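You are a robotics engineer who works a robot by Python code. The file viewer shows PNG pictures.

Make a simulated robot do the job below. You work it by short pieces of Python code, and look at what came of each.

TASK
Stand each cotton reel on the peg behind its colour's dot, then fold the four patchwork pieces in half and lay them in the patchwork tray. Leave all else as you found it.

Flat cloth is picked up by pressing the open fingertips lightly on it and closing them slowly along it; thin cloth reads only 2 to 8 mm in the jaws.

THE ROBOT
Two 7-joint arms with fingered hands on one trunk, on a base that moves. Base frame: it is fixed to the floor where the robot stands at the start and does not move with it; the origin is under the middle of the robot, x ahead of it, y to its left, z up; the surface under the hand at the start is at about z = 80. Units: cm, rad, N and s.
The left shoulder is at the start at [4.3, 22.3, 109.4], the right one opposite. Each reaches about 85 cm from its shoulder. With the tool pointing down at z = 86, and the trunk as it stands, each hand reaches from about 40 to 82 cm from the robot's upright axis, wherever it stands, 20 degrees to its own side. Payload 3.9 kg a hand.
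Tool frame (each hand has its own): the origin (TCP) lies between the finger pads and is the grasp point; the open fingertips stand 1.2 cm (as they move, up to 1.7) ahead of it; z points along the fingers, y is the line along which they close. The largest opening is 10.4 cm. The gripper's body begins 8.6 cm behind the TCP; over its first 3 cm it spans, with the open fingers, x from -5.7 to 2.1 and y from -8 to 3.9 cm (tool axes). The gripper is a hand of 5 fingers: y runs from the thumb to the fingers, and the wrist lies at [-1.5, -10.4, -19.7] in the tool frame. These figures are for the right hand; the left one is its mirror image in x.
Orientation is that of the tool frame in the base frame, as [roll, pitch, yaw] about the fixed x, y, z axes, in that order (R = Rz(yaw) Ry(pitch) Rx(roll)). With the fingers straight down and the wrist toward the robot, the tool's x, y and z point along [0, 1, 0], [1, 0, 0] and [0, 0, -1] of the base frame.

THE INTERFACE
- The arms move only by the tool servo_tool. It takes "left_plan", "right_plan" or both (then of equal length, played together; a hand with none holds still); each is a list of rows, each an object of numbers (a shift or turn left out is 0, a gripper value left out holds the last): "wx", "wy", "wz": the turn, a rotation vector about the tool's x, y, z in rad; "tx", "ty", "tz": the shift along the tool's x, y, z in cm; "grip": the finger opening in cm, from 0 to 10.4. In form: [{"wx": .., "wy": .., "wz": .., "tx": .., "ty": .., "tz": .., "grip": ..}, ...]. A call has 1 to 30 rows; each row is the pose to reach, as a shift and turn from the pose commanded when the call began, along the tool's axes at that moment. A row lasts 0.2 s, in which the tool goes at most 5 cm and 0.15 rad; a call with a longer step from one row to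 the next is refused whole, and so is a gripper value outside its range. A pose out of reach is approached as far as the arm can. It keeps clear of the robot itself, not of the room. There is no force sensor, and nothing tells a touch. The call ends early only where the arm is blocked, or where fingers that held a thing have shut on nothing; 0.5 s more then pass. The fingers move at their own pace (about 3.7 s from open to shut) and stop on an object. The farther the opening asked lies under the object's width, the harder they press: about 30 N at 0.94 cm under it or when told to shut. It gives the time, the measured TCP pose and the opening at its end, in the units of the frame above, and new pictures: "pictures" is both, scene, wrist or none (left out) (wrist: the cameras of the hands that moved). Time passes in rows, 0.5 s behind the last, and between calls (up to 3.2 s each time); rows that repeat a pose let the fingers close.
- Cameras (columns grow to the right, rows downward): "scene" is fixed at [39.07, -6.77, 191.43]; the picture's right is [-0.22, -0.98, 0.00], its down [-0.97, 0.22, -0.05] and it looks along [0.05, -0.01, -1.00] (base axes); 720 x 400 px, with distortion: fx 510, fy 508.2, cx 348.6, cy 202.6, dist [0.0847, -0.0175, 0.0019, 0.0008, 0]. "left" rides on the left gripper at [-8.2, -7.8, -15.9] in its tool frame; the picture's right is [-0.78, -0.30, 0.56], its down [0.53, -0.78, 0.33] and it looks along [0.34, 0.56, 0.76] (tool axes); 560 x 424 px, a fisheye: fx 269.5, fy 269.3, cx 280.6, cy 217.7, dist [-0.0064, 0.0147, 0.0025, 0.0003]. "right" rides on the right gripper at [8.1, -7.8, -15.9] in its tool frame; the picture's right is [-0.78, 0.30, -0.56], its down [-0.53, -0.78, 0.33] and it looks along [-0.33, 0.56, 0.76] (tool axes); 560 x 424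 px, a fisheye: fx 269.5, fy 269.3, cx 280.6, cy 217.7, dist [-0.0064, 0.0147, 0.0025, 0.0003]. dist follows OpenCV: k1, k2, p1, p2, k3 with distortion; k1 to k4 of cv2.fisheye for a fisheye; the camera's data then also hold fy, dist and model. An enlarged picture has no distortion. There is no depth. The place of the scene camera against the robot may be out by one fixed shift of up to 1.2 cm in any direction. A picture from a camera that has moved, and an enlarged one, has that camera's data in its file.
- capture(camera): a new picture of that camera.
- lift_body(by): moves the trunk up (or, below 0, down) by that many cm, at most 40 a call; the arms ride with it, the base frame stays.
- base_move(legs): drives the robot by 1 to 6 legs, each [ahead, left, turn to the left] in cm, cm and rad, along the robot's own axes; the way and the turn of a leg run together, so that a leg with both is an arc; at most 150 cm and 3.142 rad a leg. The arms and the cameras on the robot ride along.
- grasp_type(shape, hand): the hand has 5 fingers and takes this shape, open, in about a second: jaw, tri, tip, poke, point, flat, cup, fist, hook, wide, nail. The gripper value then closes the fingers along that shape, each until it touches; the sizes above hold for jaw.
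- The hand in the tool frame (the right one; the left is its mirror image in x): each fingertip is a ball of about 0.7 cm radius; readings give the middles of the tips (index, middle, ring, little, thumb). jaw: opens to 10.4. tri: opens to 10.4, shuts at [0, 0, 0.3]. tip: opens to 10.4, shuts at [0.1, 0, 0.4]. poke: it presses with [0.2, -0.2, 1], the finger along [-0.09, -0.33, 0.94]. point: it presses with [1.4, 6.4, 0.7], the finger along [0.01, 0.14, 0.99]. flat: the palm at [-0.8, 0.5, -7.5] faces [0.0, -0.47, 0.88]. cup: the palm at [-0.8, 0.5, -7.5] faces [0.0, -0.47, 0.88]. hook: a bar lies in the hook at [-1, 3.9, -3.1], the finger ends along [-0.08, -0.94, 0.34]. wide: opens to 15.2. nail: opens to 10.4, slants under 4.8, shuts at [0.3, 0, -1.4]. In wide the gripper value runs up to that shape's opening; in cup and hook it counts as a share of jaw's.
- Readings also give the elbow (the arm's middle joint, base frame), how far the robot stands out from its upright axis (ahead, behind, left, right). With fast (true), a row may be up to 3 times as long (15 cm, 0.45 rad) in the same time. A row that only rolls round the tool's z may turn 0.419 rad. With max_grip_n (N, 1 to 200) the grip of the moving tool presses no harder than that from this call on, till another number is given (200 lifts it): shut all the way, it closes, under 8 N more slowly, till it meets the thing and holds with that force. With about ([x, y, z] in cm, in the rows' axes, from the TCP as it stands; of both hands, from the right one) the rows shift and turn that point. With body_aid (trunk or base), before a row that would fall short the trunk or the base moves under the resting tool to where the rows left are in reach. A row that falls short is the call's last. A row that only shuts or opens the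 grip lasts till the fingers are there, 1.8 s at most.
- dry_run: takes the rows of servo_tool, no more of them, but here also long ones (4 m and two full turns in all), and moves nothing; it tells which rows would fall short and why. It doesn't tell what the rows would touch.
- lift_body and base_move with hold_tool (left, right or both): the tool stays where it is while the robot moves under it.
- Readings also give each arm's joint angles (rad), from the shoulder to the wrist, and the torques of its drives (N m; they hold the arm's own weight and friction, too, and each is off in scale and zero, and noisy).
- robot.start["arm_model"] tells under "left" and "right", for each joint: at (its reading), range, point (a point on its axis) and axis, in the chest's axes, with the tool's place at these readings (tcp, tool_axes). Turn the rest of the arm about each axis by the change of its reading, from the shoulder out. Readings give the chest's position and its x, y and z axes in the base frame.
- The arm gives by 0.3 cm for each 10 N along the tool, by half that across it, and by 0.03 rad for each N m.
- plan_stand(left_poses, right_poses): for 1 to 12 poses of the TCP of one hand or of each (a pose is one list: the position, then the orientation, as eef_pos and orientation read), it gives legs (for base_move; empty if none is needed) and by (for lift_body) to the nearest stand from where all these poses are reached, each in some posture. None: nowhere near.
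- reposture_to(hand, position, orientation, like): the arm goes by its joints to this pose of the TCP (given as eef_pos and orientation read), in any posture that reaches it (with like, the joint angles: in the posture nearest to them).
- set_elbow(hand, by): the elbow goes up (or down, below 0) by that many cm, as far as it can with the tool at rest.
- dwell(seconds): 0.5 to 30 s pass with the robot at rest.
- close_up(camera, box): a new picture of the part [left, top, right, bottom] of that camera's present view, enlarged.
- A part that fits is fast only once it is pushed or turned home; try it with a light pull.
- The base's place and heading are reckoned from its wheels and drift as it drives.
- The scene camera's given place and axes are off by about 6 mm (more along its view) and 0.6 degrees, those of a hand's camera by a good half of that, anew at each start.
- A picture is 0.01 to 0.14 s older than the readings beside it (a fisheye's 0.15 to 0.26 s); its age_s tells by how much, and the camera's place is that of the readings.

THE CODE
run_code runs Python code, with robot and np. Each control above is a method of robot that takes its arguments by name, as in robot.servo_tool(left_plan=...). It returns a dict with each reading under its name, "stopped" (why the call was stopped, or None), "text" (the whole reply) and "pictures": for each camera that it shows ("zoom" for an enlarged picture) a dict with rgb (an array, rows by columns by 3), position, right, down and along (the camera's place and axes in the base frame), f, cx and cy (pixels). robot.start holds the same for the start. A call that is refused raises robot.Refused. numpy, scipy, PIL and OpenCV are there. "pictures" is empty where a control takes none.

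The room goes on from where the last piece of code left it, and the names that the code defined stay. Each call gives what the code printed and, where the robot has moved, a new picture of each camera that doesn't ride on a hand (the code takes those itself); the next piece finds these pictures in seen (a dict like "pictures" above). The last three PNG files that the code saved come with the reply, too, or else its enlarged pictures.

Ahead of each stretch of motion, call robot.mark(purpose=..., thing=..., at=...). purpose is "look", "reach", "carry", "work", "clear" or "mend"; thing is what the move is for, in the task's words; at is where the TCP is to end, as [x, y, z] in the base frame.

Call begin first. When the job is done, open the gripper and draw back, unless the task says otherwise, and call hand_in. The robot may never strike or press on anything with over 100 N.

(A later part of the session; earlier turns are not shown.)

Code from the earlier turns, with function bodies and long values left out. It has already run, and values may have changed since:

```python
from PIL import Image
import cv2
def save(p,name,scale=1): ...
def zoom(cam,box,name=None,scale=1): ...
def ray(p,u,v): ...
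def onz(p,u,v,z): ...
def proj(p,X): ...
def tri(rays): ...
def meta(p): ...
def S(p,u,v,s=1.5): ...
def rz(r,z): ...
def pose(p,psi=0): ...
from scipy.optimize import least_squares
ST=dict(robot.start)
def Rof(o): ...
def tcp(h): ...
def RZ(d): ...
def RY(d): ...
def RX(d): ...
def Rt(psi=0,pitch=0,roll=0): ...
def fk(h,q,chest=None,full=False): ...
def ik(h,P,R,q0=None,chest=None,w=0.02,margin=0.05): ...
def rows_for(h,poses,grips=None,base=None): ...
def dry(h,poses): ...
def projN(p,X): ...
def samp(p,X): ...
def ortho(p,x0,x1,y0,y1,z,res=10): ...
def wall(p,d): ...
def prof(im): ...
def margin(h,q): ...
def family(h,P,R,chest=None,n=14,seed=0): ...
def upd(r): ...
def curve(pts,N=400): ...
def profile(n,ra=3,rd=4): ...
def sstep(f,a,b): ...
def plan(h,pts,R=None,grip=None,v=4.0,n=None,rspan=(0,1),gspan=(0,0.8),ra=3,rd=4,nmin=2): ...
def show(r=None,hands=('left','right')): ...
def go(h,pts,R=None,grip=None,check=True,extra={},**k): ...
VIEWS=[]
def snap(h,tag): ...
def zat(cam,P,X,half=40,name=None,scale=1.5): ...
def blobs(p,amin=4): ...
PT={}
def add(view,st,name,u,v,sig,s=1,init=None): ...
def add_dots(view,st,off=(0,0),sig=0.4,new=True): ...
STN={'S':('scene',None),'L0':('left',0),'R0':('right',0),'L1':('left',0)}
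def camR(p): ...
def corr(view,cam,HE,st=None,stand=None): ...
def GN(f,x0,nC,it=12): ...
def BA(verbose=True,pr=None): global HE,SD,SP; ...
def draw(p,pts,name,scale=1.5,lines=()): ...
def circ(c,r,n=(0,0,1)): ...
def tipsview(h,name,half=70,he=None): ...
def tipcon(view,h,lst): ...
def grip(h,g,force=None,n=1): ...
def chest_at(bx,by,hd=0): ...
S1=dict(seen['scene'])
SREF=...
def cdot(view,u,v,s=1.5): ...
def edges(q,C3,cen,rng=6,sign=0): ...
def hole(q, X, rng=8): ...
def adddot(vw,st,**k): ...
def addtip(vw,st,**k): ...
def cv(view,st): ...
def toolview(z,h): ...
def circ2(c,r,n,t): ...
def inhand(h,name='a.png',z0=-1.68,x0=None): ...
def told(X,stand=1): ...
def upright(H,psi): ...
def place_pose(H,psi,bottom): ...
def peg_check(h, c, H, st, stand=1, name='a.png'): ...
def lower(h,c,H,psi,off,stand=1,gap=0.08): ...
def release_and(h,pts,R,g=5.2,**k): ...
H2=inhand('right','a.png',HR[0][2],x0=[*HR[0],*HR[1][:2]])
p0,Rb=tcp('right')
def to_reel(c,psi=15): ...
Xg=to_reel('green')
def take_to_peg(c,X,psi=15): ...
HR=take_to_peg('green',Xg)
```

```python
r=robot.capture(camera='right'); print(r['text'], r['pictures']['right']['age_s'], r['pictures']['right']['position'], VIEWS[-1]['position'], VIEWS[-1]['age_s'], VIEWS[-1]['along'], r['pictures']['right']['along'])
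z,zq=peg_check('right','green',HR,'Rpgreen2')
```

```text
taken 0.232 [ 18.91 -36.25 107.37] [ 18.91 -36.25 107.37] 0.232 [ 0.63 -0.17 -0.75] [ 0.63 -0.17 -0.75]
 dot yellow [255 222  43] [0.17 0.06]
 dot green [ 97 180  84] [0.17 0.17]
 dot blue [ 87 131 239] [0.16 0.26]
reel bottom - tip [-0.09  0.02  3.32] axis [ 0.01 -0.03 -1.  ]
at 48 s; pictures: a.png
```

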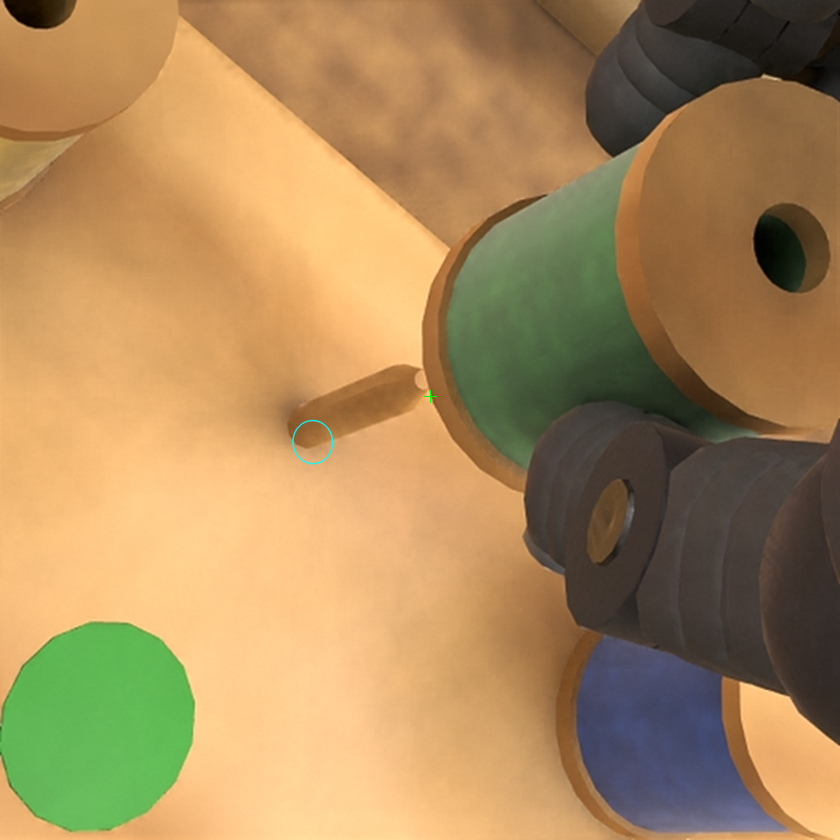

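```python
def settle(t=0.5): return upd(robot.dwell(seconds=t))
settle(); show(hands=('right',))
HR=inhand('right','b.png',HR[0][2],x0=[*HR[0],*HR[1][:2]])
z,zq=peg_check('right','green',HR,'Rpgreen3')
```

```text
right [28.83, -41.87, 91.58] [3.122, -0.01, 1.833] gap 1.99 q [1.581, 0.702, -1.365, 1.595, 1.107, -1.164, 0.667] elbow [-2.2, -68.0, 107.1]
right top [-0.02 -0.01 -1.66] bottom [-0.19 -0.07  2.84] tilt deg [-2.22 -0.83] med res 0.35561898111738066 [120, 61, 40]
 dot yellow [255 208  39] [-0.03 -0.03]
 dot green [ 96 178  84] [-0.03 -0.04]
 dot blue [ 81 123 224] [-0.03 -0.04]
reel bottom - tip [-0.09  0.02  3.31] axis [ 0.01 -0.03 -1.  ]
at 49 s; pictures: scene, b.png, a.png
```

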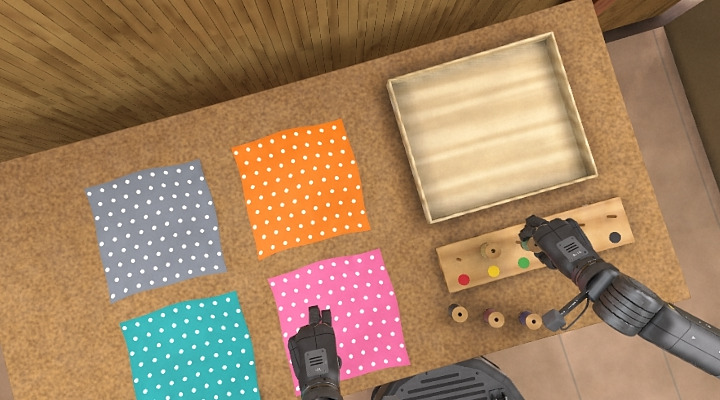

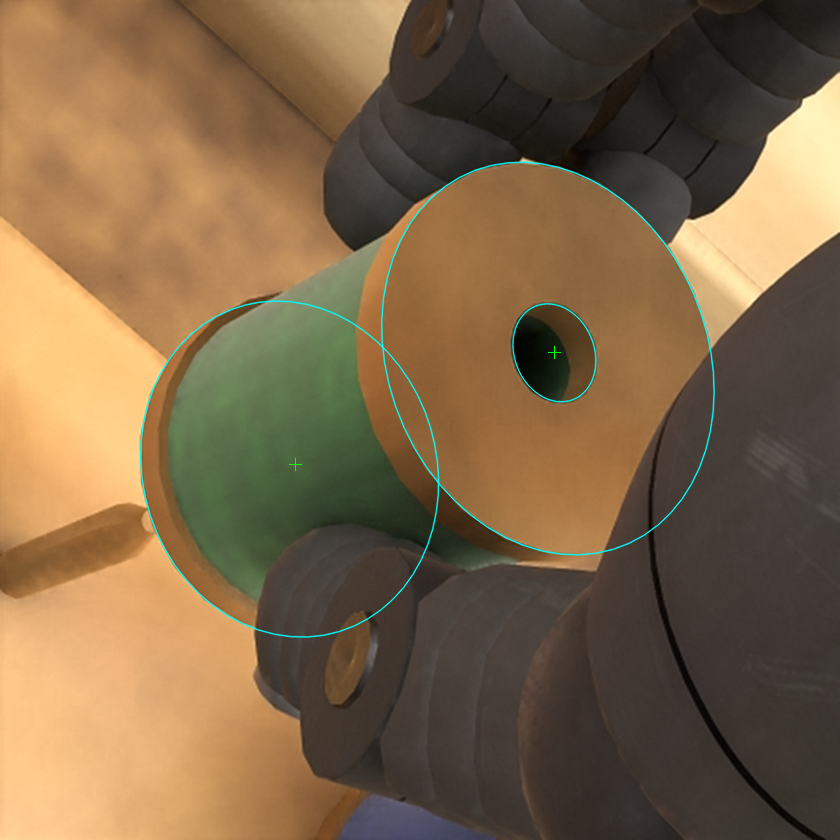

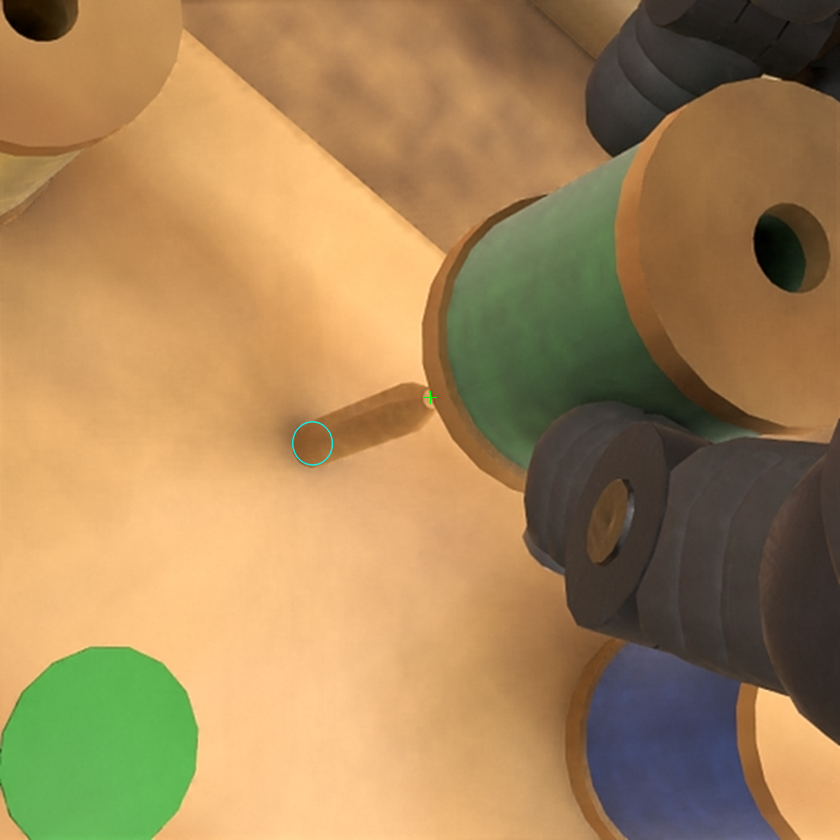

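```python
def seat(c,H,off,psi=15):
    r=lower('right',c,H,psi,off,gap=0.05)
    H2=inhand('right','b.png',H[0][2],x0=[*H[0],*H[1][:2]])
    p0,Rb=tcp('right'); d=p0+Rb@(H2[0]+4.5*H2[1])-told(PT['tip_'+c]); print('bottom-tip',d,'shift in hand',H2[0]-H[0]); return d,H2
d,H2=seat('green',HR,(-0.01,-0.02))
```

```text
stopped: None | clock 51.1
right [28.94, -41.99, 84.79] [3.124, -0.042, 1.833] gap 1.99 q [1.47, 0.71, -1.407, 1.571, 1.038, -1.025, 0.689] elbow [-2.8, -68.2, 104.1]
right top [-0.02 -0.02 -1.67] bottom [-0.18 -0.08  2.83] tilt deg [-2.1  -0.75] med res 0.269679419650812 [120, 61, 40]
bottom-tip [-0.01 -0.   -3.47] shift in hand [-0.   -0.01 -0.01]
at 51 s; pictures: scene, b.png
```

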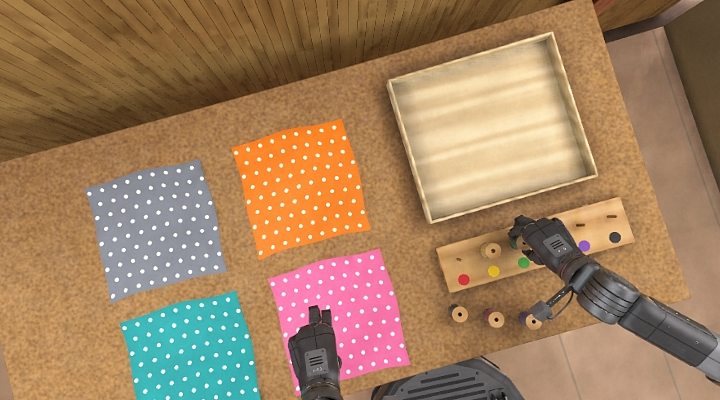

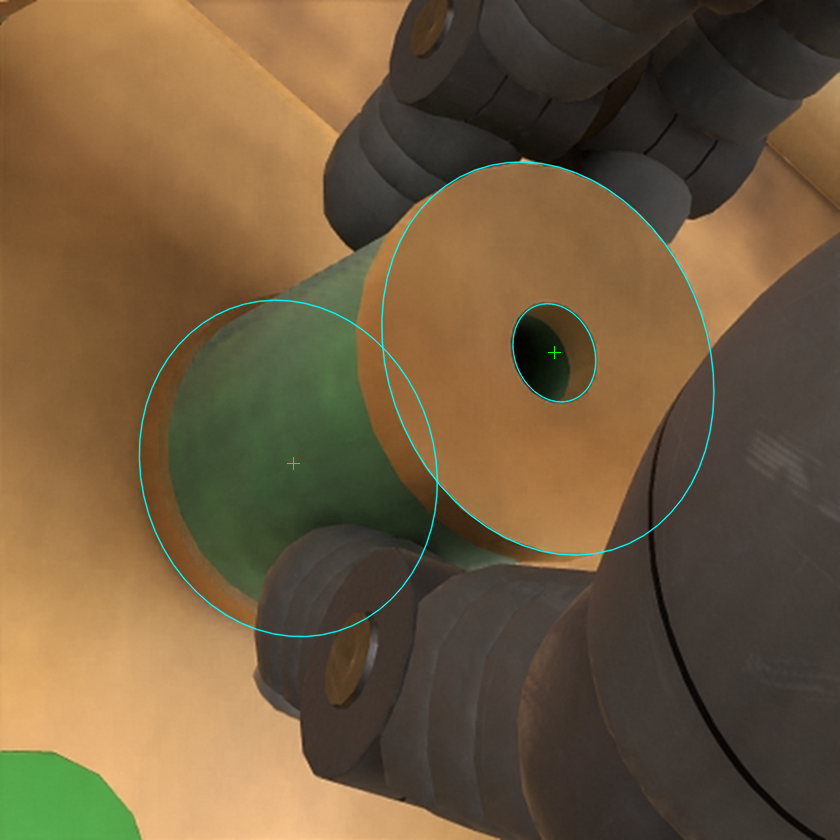

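```python
def next_reel(c,psi=15):
    X=told(PT[c+'_top']); p0,_=tcp('right'); R=Rt(psi); P=np.array([X[0],X[1],83.0])+R@[0.0,-0.04,0]
    robot.mark(purpose='reach',thing=c+' cotton reel',at=[float(x) for x in P])
    r=release_and('right',[p0+[0,0,7.5],P+[0,0,9.5],P+[0,0,3.5],P],R,rd=6,v=3.6)
    if r is None or r['stopped']: return
    print('err',np.array(ST['right_eef_pos'])-P)
    grip('right',0,9)
    z0=-(X[2]-ST['right_eef_pos'][2])
    if not 1.8<ST['right_finger_gap']<3.0: print('odd gap'); return
    H=inhand('right','b.png',z0)
    if np.abs(H[0][:2]).max()>0.45 or np.abs(H[1][:2]).max()>0.1: print('odd grasp'); return H
    Ph,R=place_pose(H,psi,told(PT['tip_'+c])+[0,0,3.5]); p0,_=tcp('right')
    robot.mark(purpose='carry',thing=c+' cotton reel',at=[float(Ph[0]),float(Ph[1]),84.8])
    r=go('right',[p0+[0,0,10.5],Ph+[0,0,1.5],Ph],R,rd=6)
    if r is None: return H
    H=inhand('right','b.png',H[0][2],x0=[*H[0],*H[1][:2]])
    peg_check('right',c,H,'Rp'+c)
    return H
HR=next_reel('purple')
```

```text
stopped: None | clock 55.2
right [12.99, -40.54, 83.04] [-3.142, -0.003, 1.834] gap 5.15 q [1.395, 0.916, -1.468, 2.201, 0.785, -1.237, 1.101] elbow [-7.8, -73.1, 103.3]
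err [ 0.04 -0.01  0.04]
stopped: None | clock 57.2
right [12.96, -40.55, 83.04] [3.14, -0.003, 1.836] gap 2.64 q [1.393, 0.916, -1.468, 2.203, 0.785, -1.237, 1.101] elbow [-7.8, -73.1, 103.3]
[[0.84, 2.0, 0.32], [-0.89, 1.83, 0.44], [-2.46, -0.72, -5.97], [-3.64, -0.72, -6.59], [0.03, -1.98, 0.23]]
right top [ 0.13  0.35 -1.62] bottom [0.17 0.24 2.87] tilt deg [ 0.53 -1.4 ] med res 0.29810046387005096 [120, 69, 45]
stopped: None | clock 59.8
right [29.54, -55.2, 91.8] [3.121, 0.017, 1.832] gap 2.6 q [1.576, 0.927, -1.34, 1.508, 1.274, -1.077, 0.333] elbow [-7.3, -73.4, 107.4]
right top [ 0.12  0.34 -1.64] bottom [0.14 0.21 2.86] tilt deg [ 0.3 -1.7] med res 0.38763025475273616 [120, 71, 45]
 dot blue [ 67 108 208] [ 0.01 -0.14]
 dot purple [149  92 191] [ 0.01 -0.09]
 dot black [86 82 81] [ 0.01 -0.04]
reel bottom - tip [-0.   -0.07  3.5 ] axis [-0.01 -0.01 -1.  ]
at 60 s; pictures: scene, b.png, a.png
```

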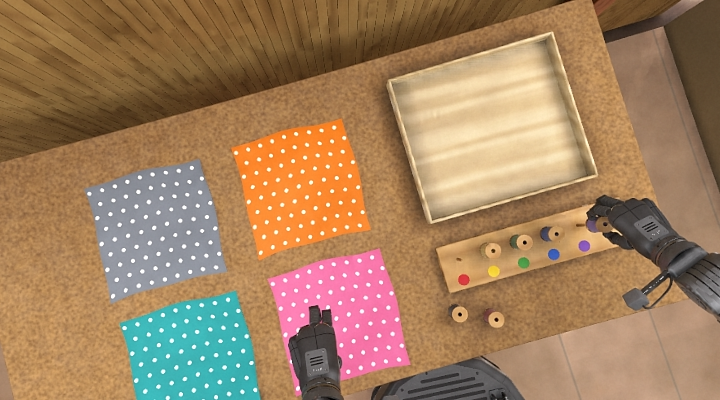

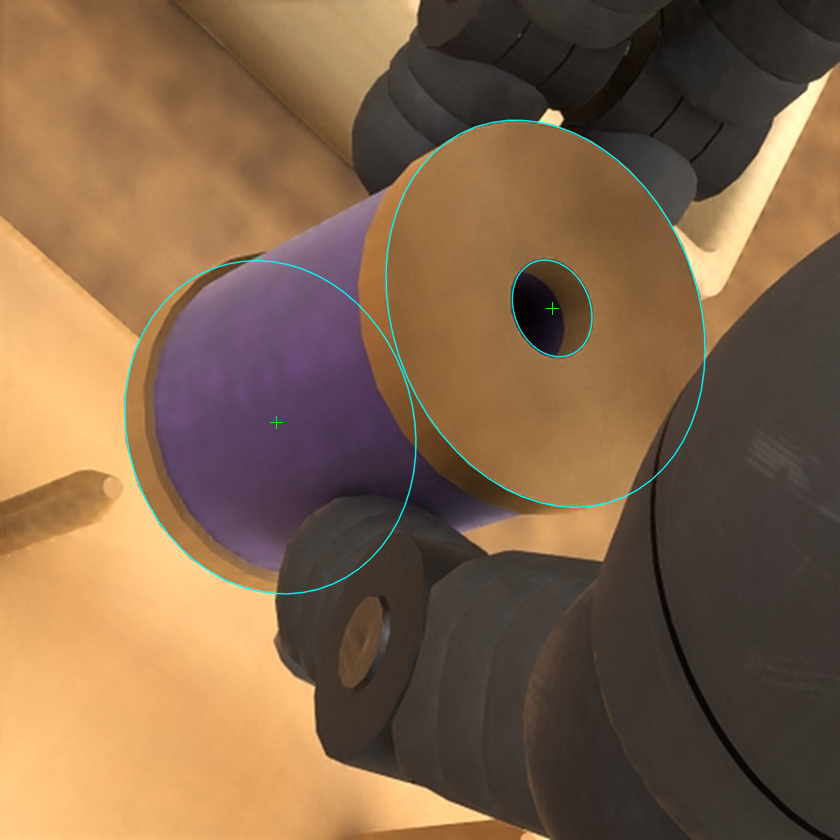

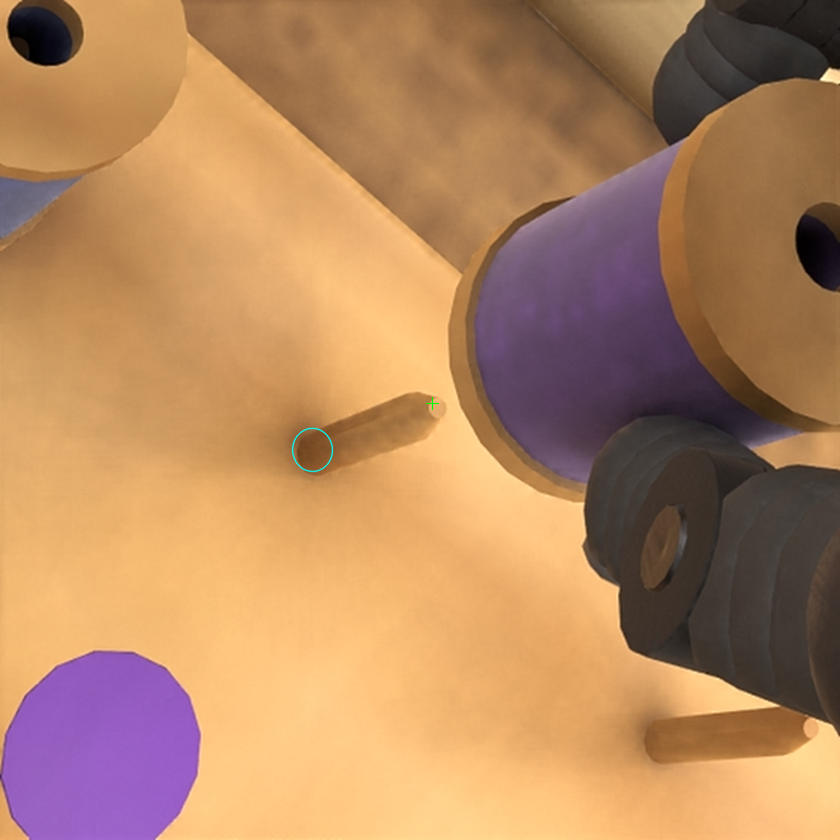

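```python
d,H2=seat('purple',HR,(-0.02,-0.05))
if d[2]<-3.3 and abs(H2[0][2]-HR[0][2])<0.15 and np.abs(H2[0][:2]-HR[0][:2]).max()<0.2:
    HR=next_reel('black')
```

```text
stopped: None | clock 61.9
right [29.52, -55.2, 84.86] [3.115, 0.002, 1.833] gap 2.41 q [1.466, 0.934, -1.391, 1.499, 1.218, -0.92, 0.36] elbow [-7.8, -73.5, 105.0]
right top [ 0.12  0.27 -1.61] bottom [0.18 0.24 2.89] tilt deg [ 0.83 -0.39] med res 0.3926953880448651 [120, 68, 45]
bottom-tip [ 0.01  0.03 -3.46] shift in hand [-0.   -0.07  0.03]
stopped: None | clock 66.5
right [17.35, -26.32, 82.94] [3.14, 0.004, 1.829] gap 5.11 q [1.471, 0.429, -1.534, 1.887, 0.757, -1.353, 1.25] elbow [1.6, -60.19, 102.9]
err [-0.02  0.1  -0.06]
stopped: None | clock 68.7
right [17.35, -26.33, 82.96] [3.14, 0.004, 1.829] gap 2.32 q [1.473, 0.431, -1.534, 1.887, 0.759, -1.353, 1.25] elbow [1.6, -60.3, 102.9]
[[0.82, 1.7, 0.46], [-0.93, 1.7, 0.47], [-2.55, -0.73, -6.06], [-3.64, -0.85, -6.58], [0.07, -2.21, 0.31]]
right top [-0.12  0.11 -1.71] bottom [-0.04 -0.03  2.79] tilt deg [ 1.01 -1.77] med res 0.2369272968910959 [120, 65, 42]
stopped: None | clock 72.7
right [30.2, -61.35, 91.58] [3.11, 0.012, 1.834] gap 2.13 q [1.559, 0.991, -1.316, 1.395, 1.379, -1.03, 0.131] elbow [-9.0, -74.7, 107.31]
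right top [-0.51  1.14 -1.71] bottom [-0.1  -0.5   2.46] tilt deg [  5.13 -20.94] med res 1.2979078022228925 [14, 12, 22]
 dot purple [124  78 160] [-0.15  0.03]
 dot black [68 64 62] [-0.15  0.03]
reel bottom - tip [-0.38 -0.15  3.67] axis [-0.34 -0.01 -0.94]
at 73 s; pictures: scene, b.png, a.png
```

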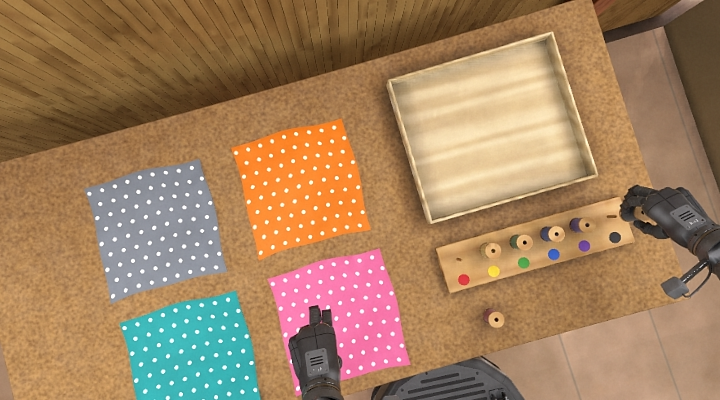

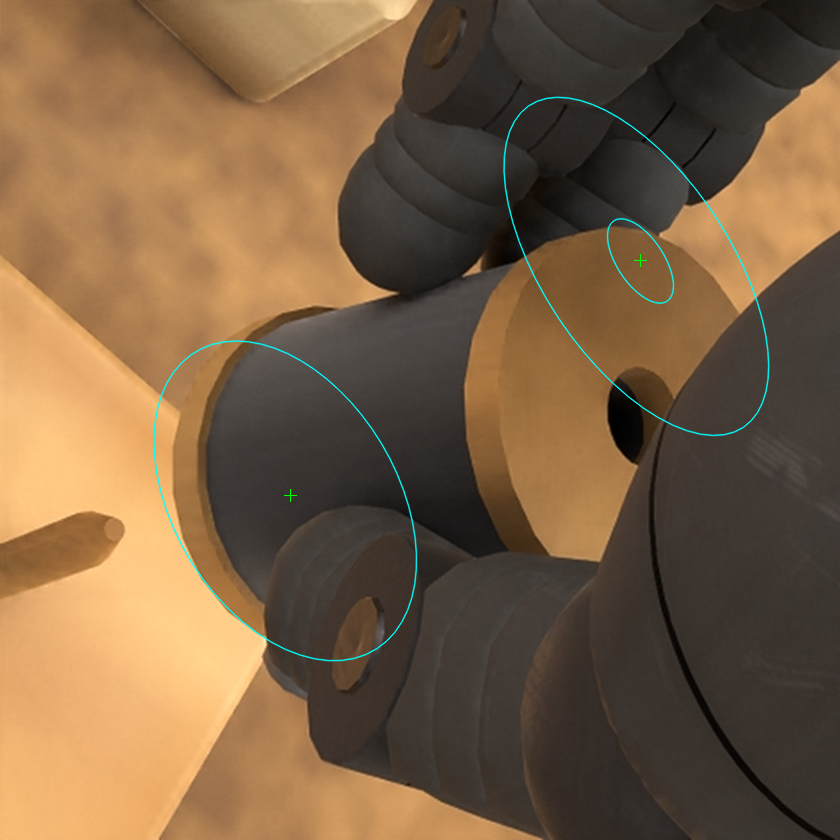

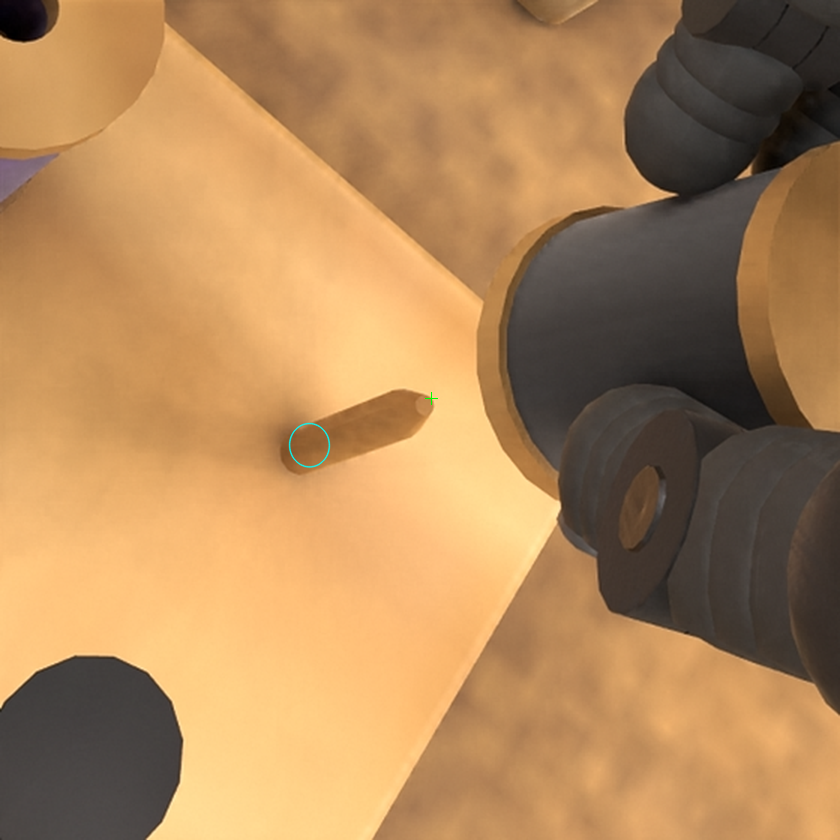

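```python
print(ST['right_fingertips'])
P=robot.capture(camera='right')['pictures']['right']; p0,Rb=tcp('right')
z=zat('right',P,p0+Rb@[0,0,0.6],47,'c.png'); q=toolview(z,'right')
toppts=[(512,276),(501,330),(499,380),(507,440),(527,500),(556,548),(545,242),(600,227),(660,240),(710,278),(735,310)]
top2=[(467,370),(465,410),(472,460),(490,510),(480,310)]
botpts=[(173,470),(178,420),(195,375),(178,520),(197,570),(228,615),(255,640)]
holep=[(608,410),(612,385),(632,367),(657,377),(615,440),(635,463)]
tt=np.linspace(0,2*np.pi,720)
def f(x):
    top=x[:3]; n=np.array([x[3],x[4],1.]);n/=np.linalg.norm(n); r=[]
    for c,rad,pts in((top,1.6,toppts),(top+0.3*n,1.6,top2),(top+4.5*n,1.6,botpts),(top,0.4,holep)):
        u,v=projN(q,circ2(c,rad,n,tt)); C=(np.stack([u,v],1)+.5)*1.5-.5; cen=C.mean(0)
        for p in pts:
            d=np.linalg.norm(C-p,axis=1); i=d.argmin(); T=C[(i+1)%720]-C[i-1]; N=np.array([T[1],-T[0]])/np.linalg.norm(T); r.append((p-C[i])@N)
    return np.array(r)
s=least_squares(f,[-0.7,-0.3,-1.7,0,0.1],loss='soft_l1',f_scale=2,diff_step=None,x_scale=0.1); print(s.x,np.round(s.fun,1))
HR=inhand('right','b.png',s.x[2],x0=s.x)
```

```text
[[0.79, 1.28, 0.27], [-0.87, 1.79, 0.34], [-2.49, -0.39, -6.6], [-3.79, -0.49, -7.04], [-0.04, -2.15, 0.33]]
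[-1.06  0.03 -1.49  0.13 -0.02] [ 9.2 -0.5 -4.9 -7.8 -8.7 -9.   5.4 -3.3 -3.7 -1.   1.1  3.1  4.5  4.9
  4.   4.  -0.8  1.4  3.7 -1.  -2.3 -1.3  1.7 -3.3 -3.3 -1.7 -0.  -1.5
  2. ]
right top [-1.09  0.02 -1.49] bottom [-0.46 -0.03  2.97] tilt deg [ 8.  -0.6] med res 0.48924963363799334 [98, 47, 44]
at 73 s; pictures: c.png, b.png
```

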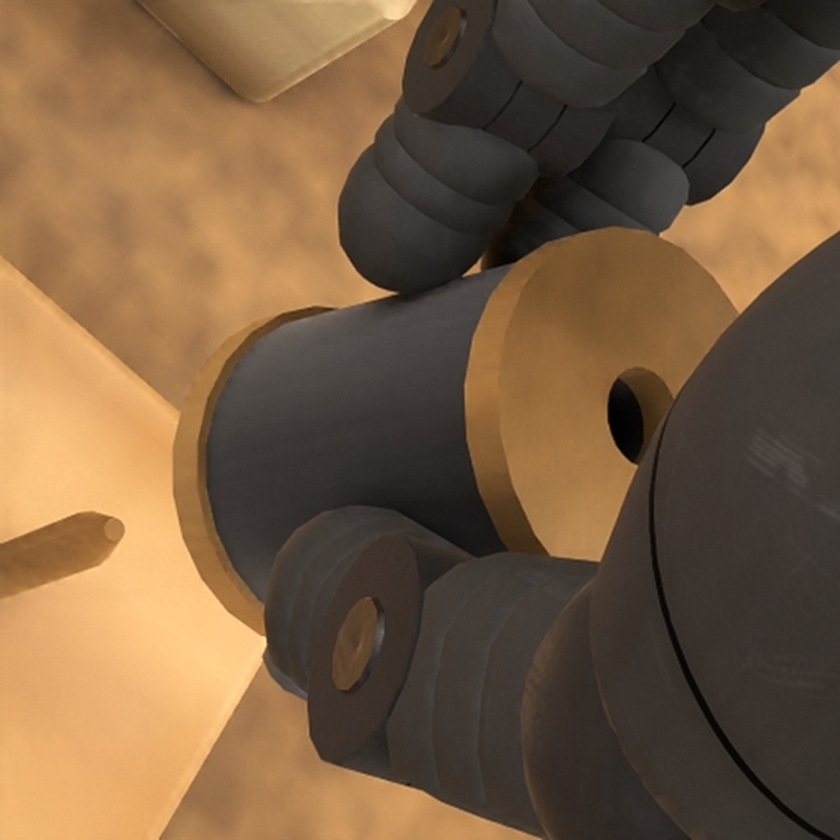

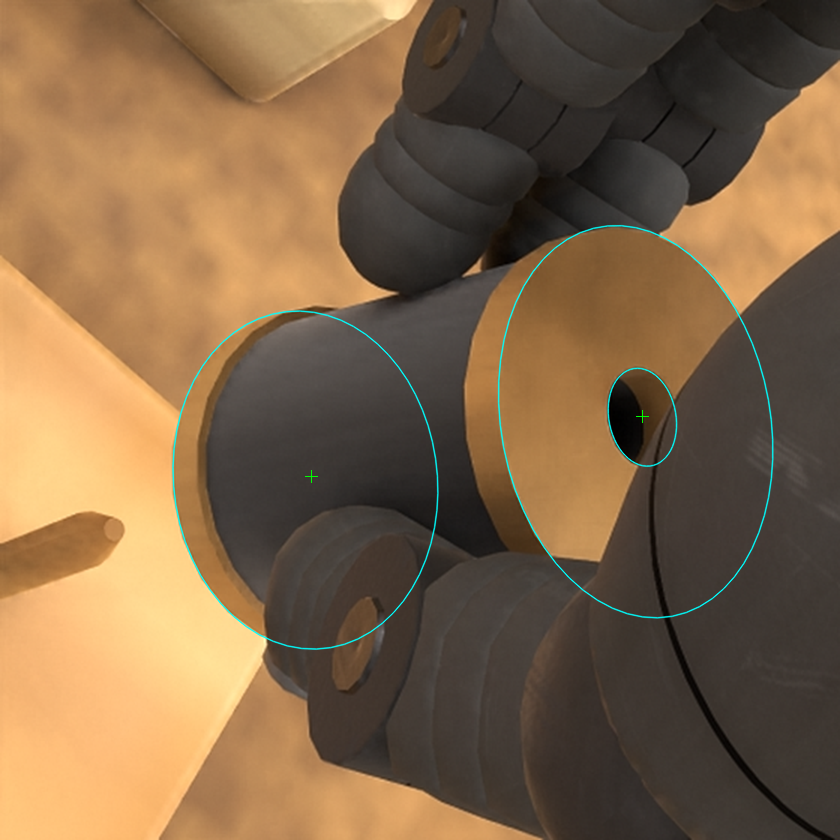

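```python
P,R=place_pose(HR,15,told(PT['tip_black'])+[-0.1,0.0,0.9])
r=go('right',[P],R,n=5,ra=2,rd=3)
print(ST['right_fingertips'])
HR0=HR
HR=inhand('right','b.png',HR[0][2],x0=[*HR[0],*HR[1][:2]])
z,zq=peg_check('right','black',HR,'Rpblack2')
```

```text
stopped: None | clock 74.0
right [29.92, -60.67, 89.17] [3.131, 0.141, 1.836] gap 2.13 q [1.543, 0.976, -1.368, 1.475, 1.199, -1.033, 0.234] elbow [-8.6, -74.3, 106.8]
[[0.95, 1.17, 0.35], [-0.87, 1.79, 0.34], [-2.49, -0.39, -6.6], [-3.79, -0.49, -7.04], [-0.04, -2.15, 0.33]]
right top [-1.1   0.02 -1.5 ] bottom [-0.46 -0.03  2.96] tilt deg [ 8.04 -0.65] med res 0.4145946116082708 [96, 48, 44]
 dot purple [116  72 151] [-0.16 -0.15]
 dot black [78 72 72] [-0.16 -0.11]
reel bottom - tip [-0.05 -0.07  0.87] axis [-0. -0. -1.]
at 74 s; pictures: scene, b.png, a.png
```

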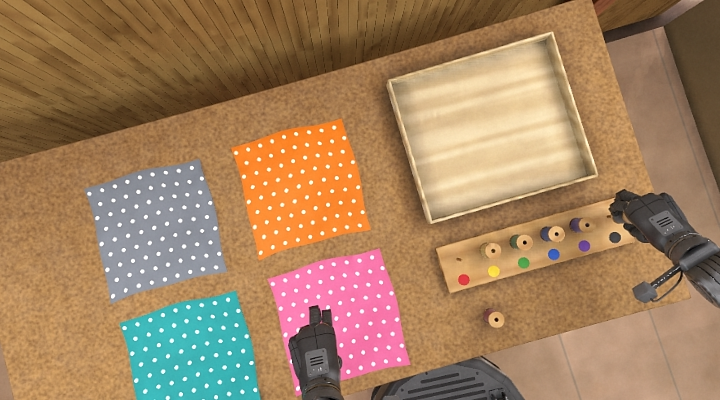

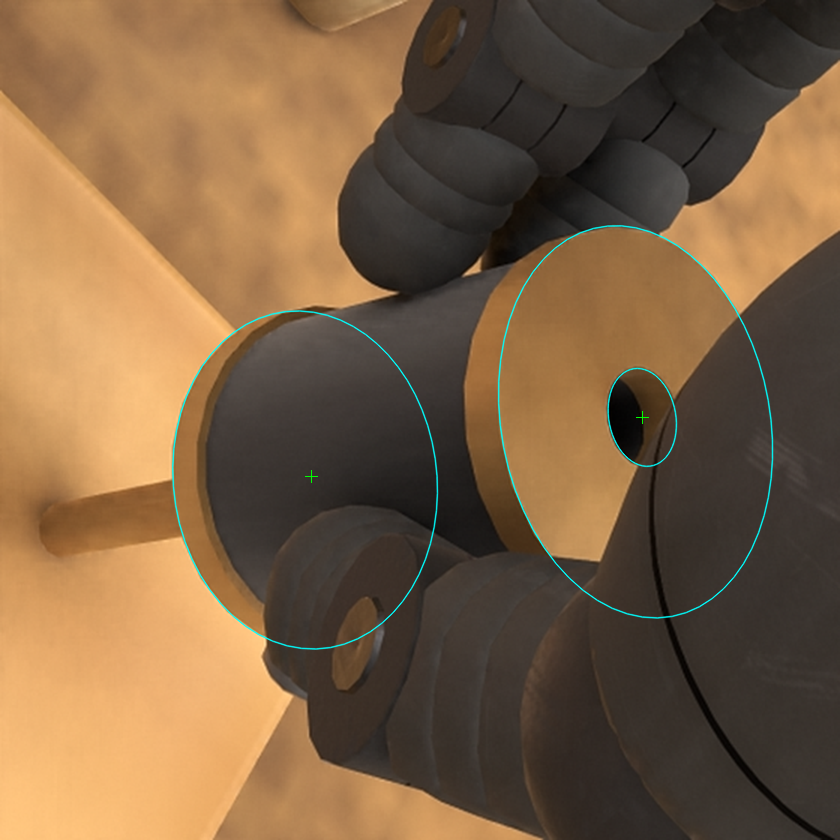

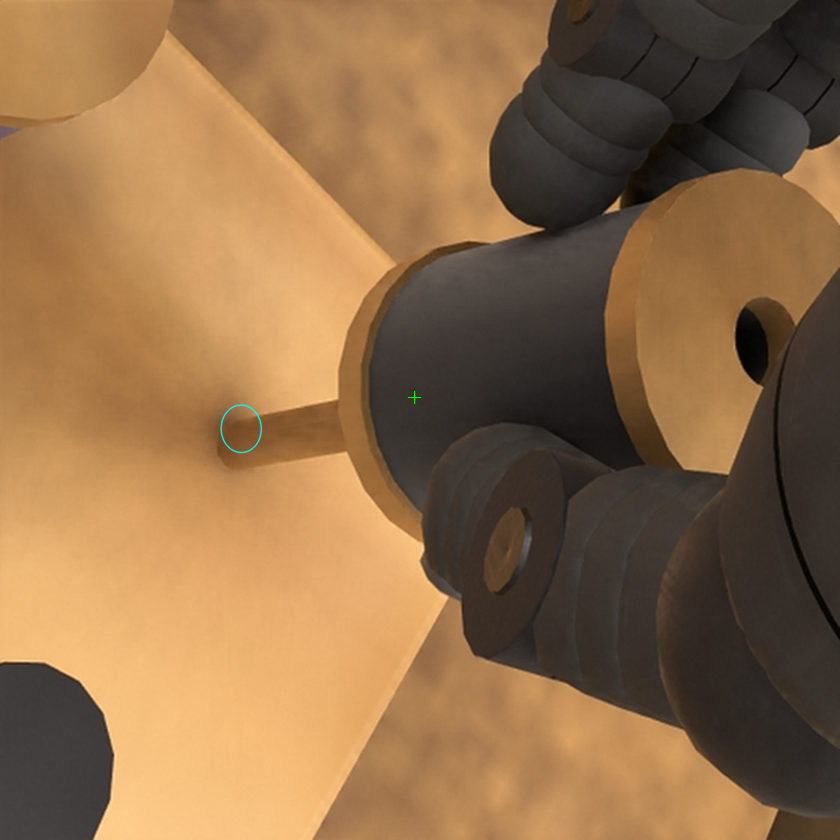

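```python
tip=told(PT['tip_black'])+[-0.13,-0.02,0]
P1,R=place_pose(HR,15,tip+[0,0,0.3]); P3,_=place_pose(HR,15,tip-[0,0,3.42])
r=go('right',[P1,P3],R,v=0.9,ra=3,rd=3)
H2=inhand('right','b.png',HR[0][2],x0=[*HR[0],*HR[1][:2]])
p0,Rb=tcp('right'); print(p0+Rb@(H2[0]+4.5*H2[1])-told(PT['tip_black']),ST['right_fingertips'])
```

```text
stopped: None | clock 75.8
right [29.82, -60.59, 84.91] [3.133, 0.141, 1.828] gap 2.09 q [1.485, 0.972, -1.414, 1.471, 1.152, -0.944, 0.281] elbow [-8.7, -74.3, 105.6]
right top [-1.04  0.01 -1.5 ] bottom [-0.5  -0.05  2.97] tilt deg [ 6.78 -0.79] med res 0.5390292581290139 [102, 49, 45]
[-0.17 -0.04 -3.4 ] [[0.74, 1.22, 0.27], [-0.87, 1.79, 0.34], [-2.49, -0.39, -6.6], [-3.79, -0.49, -7.04], [-0.04, -2.15, 0.33]]
at 76 s; pictures: scene, b.png
```

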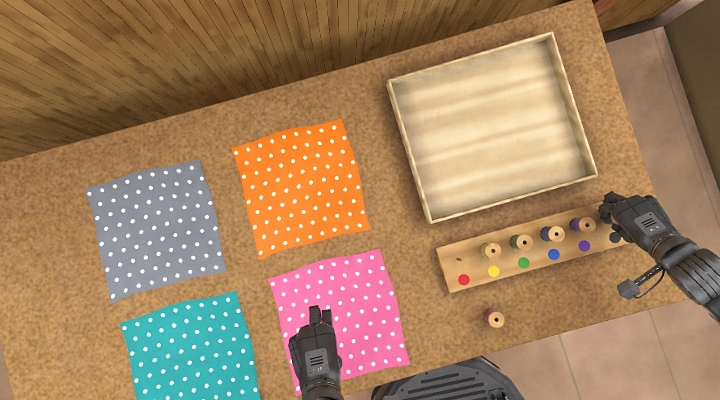

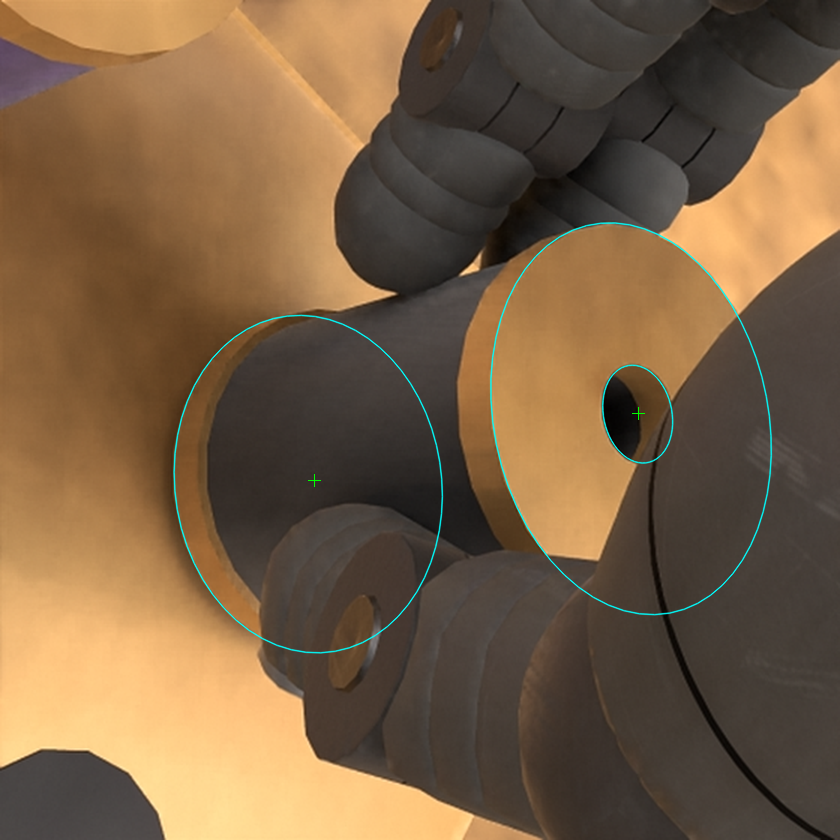

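```python
HR=next_reel('red')
```

```text
stopped: None | clock 81.4
right [14.89, -33.4, 82.94] [3.136, 0.005, 1.831] gap 5.26 q [1.436, 0.665, -1.515, 2.08, 0.747, -1.326, 1.211] elbow [-2.2, -67.0, 102.9]
err [ 0.05 -0.06 -0.06]
stopped: None | clock 83.3
right [14.85, -33.37, 82.93] [3.136, 0.005, 1.831] gap 2.45 q [1.436, 0.663, -1.515, 2.08, 0.745, -1.326, 1.213] elbow [-2.2, -67.0, 102.8]
[[0.86, 1.77, 0.35], [-0.92, 1.84, 0.33], [-2.45, -0.75, -5.94], [-3.58, -0.83, -6.49], [-0.01, -2.06, 0.28]]
right top [-0.    0.29 -1.74] bottom [0.02 0.11 2.75] tilt deg [ 0.29 -2.33] med res 0.26122222252367805 [120, 63, 43]
stopped: None | clock 85.6
right [27.92, -29.08, 91.68] [3.107, 0.002, 1.833] gap 2.3 q [1.616, 0.41, -1.414, 1.55, 0.977, -1.255, 0.909] elbow [2.5, -59.7, 107.5]
right top [-0.08  0.27 -1.73] bottom [-0.    0.12  2.76] tilt deg [ 1.05 -1.94] med res 0.40248207868450575 [120, 64, 42]
 dot red [216  54  57] [-0.   0.1]
 dot yellow [254 216  64] [-0.01  0.14]
reel bottom - tip [0.01 0.07 3.48] axis [-0.    0.02 -1.  ]
at 86 s; pictures: scene, b.png, a.png
```

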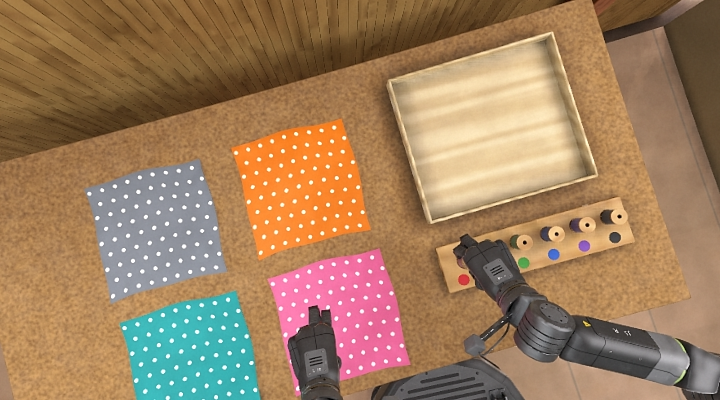

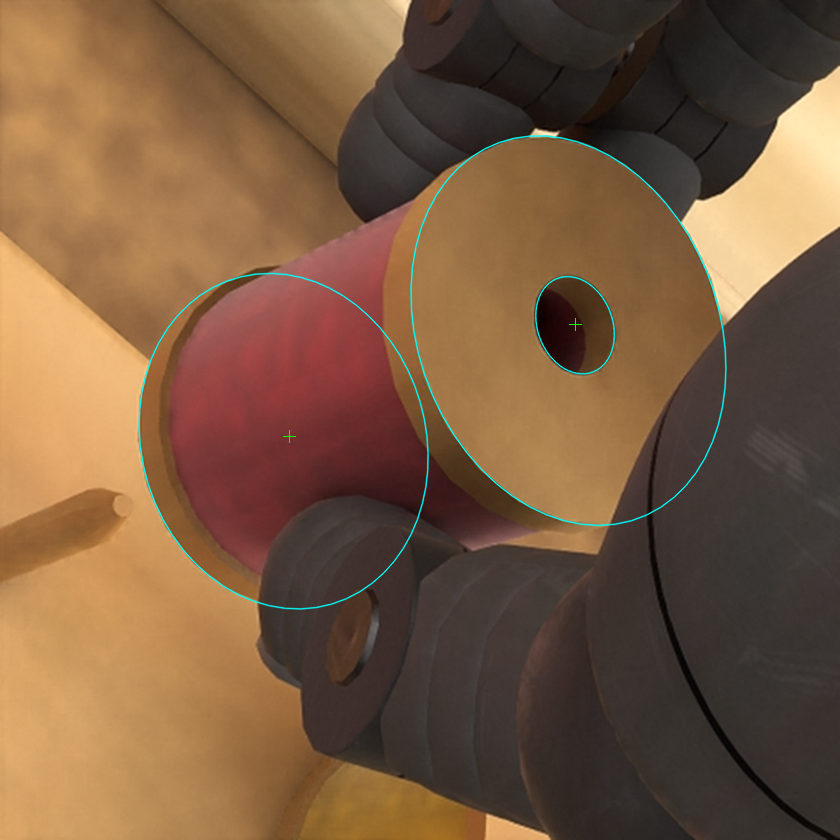

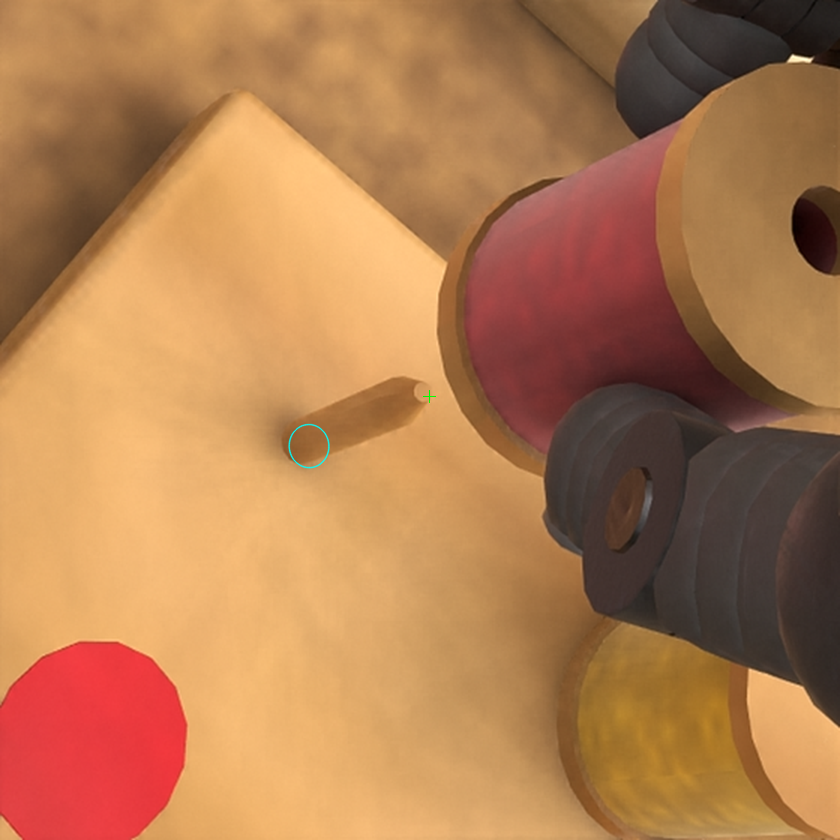

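```python
d,H2=seat('red',HR,(-0.04,0.03))
def sv(p): return corr(p,'scene',HE['scene'])
O=ortho(sv(S1),0,80,-75,65,80.2,res=8)
im=O.copy()
for x in range(0,81,10): cv2.line(im,(0,int((80-x)*8)),(im.shape[1],int((80-x)*8)),(255,255,255),1); cv2.putText(im,str(x),(2,int((80-x)*8)-2),0,0.45,(255,255,0),1)
for y in range(-70,61,10): cv2.line(im,(int((65-y)*8),0),(int((65-y)*8),im.shape[0]),(255,255,255),1); cv2.putText(im,str(y),(int((65-y)*8)+2,12),0,0.45,(255,255,0),1)
Image.fromarray(im).save('a.png'); save(SREF['tray'],'c.png',1.5)
```

```text
stopped: None | clock 87.7
right [27.95, -29.11, 84.71] [3.1, 0.019, 1.833] gap 2.38 q [1.511, 0.408, -1.484, 1.541, 0.848, -1.161, 0.963] elbow [2.1, -59.6, 104.1]
right top [-0.13  0.29 -1.73] bottom [-0.04  0.13  2.76] tilt deg [ 1.07 -2.08] med res 0.33764699793411923 [120, 69, 43]
bottom-tip [ 0.09 -0.03 -3.49] shift in hand [-0.04  0.02  0.  ]
at 88 s; pictures: scene, b.png, a.png, c.png
```

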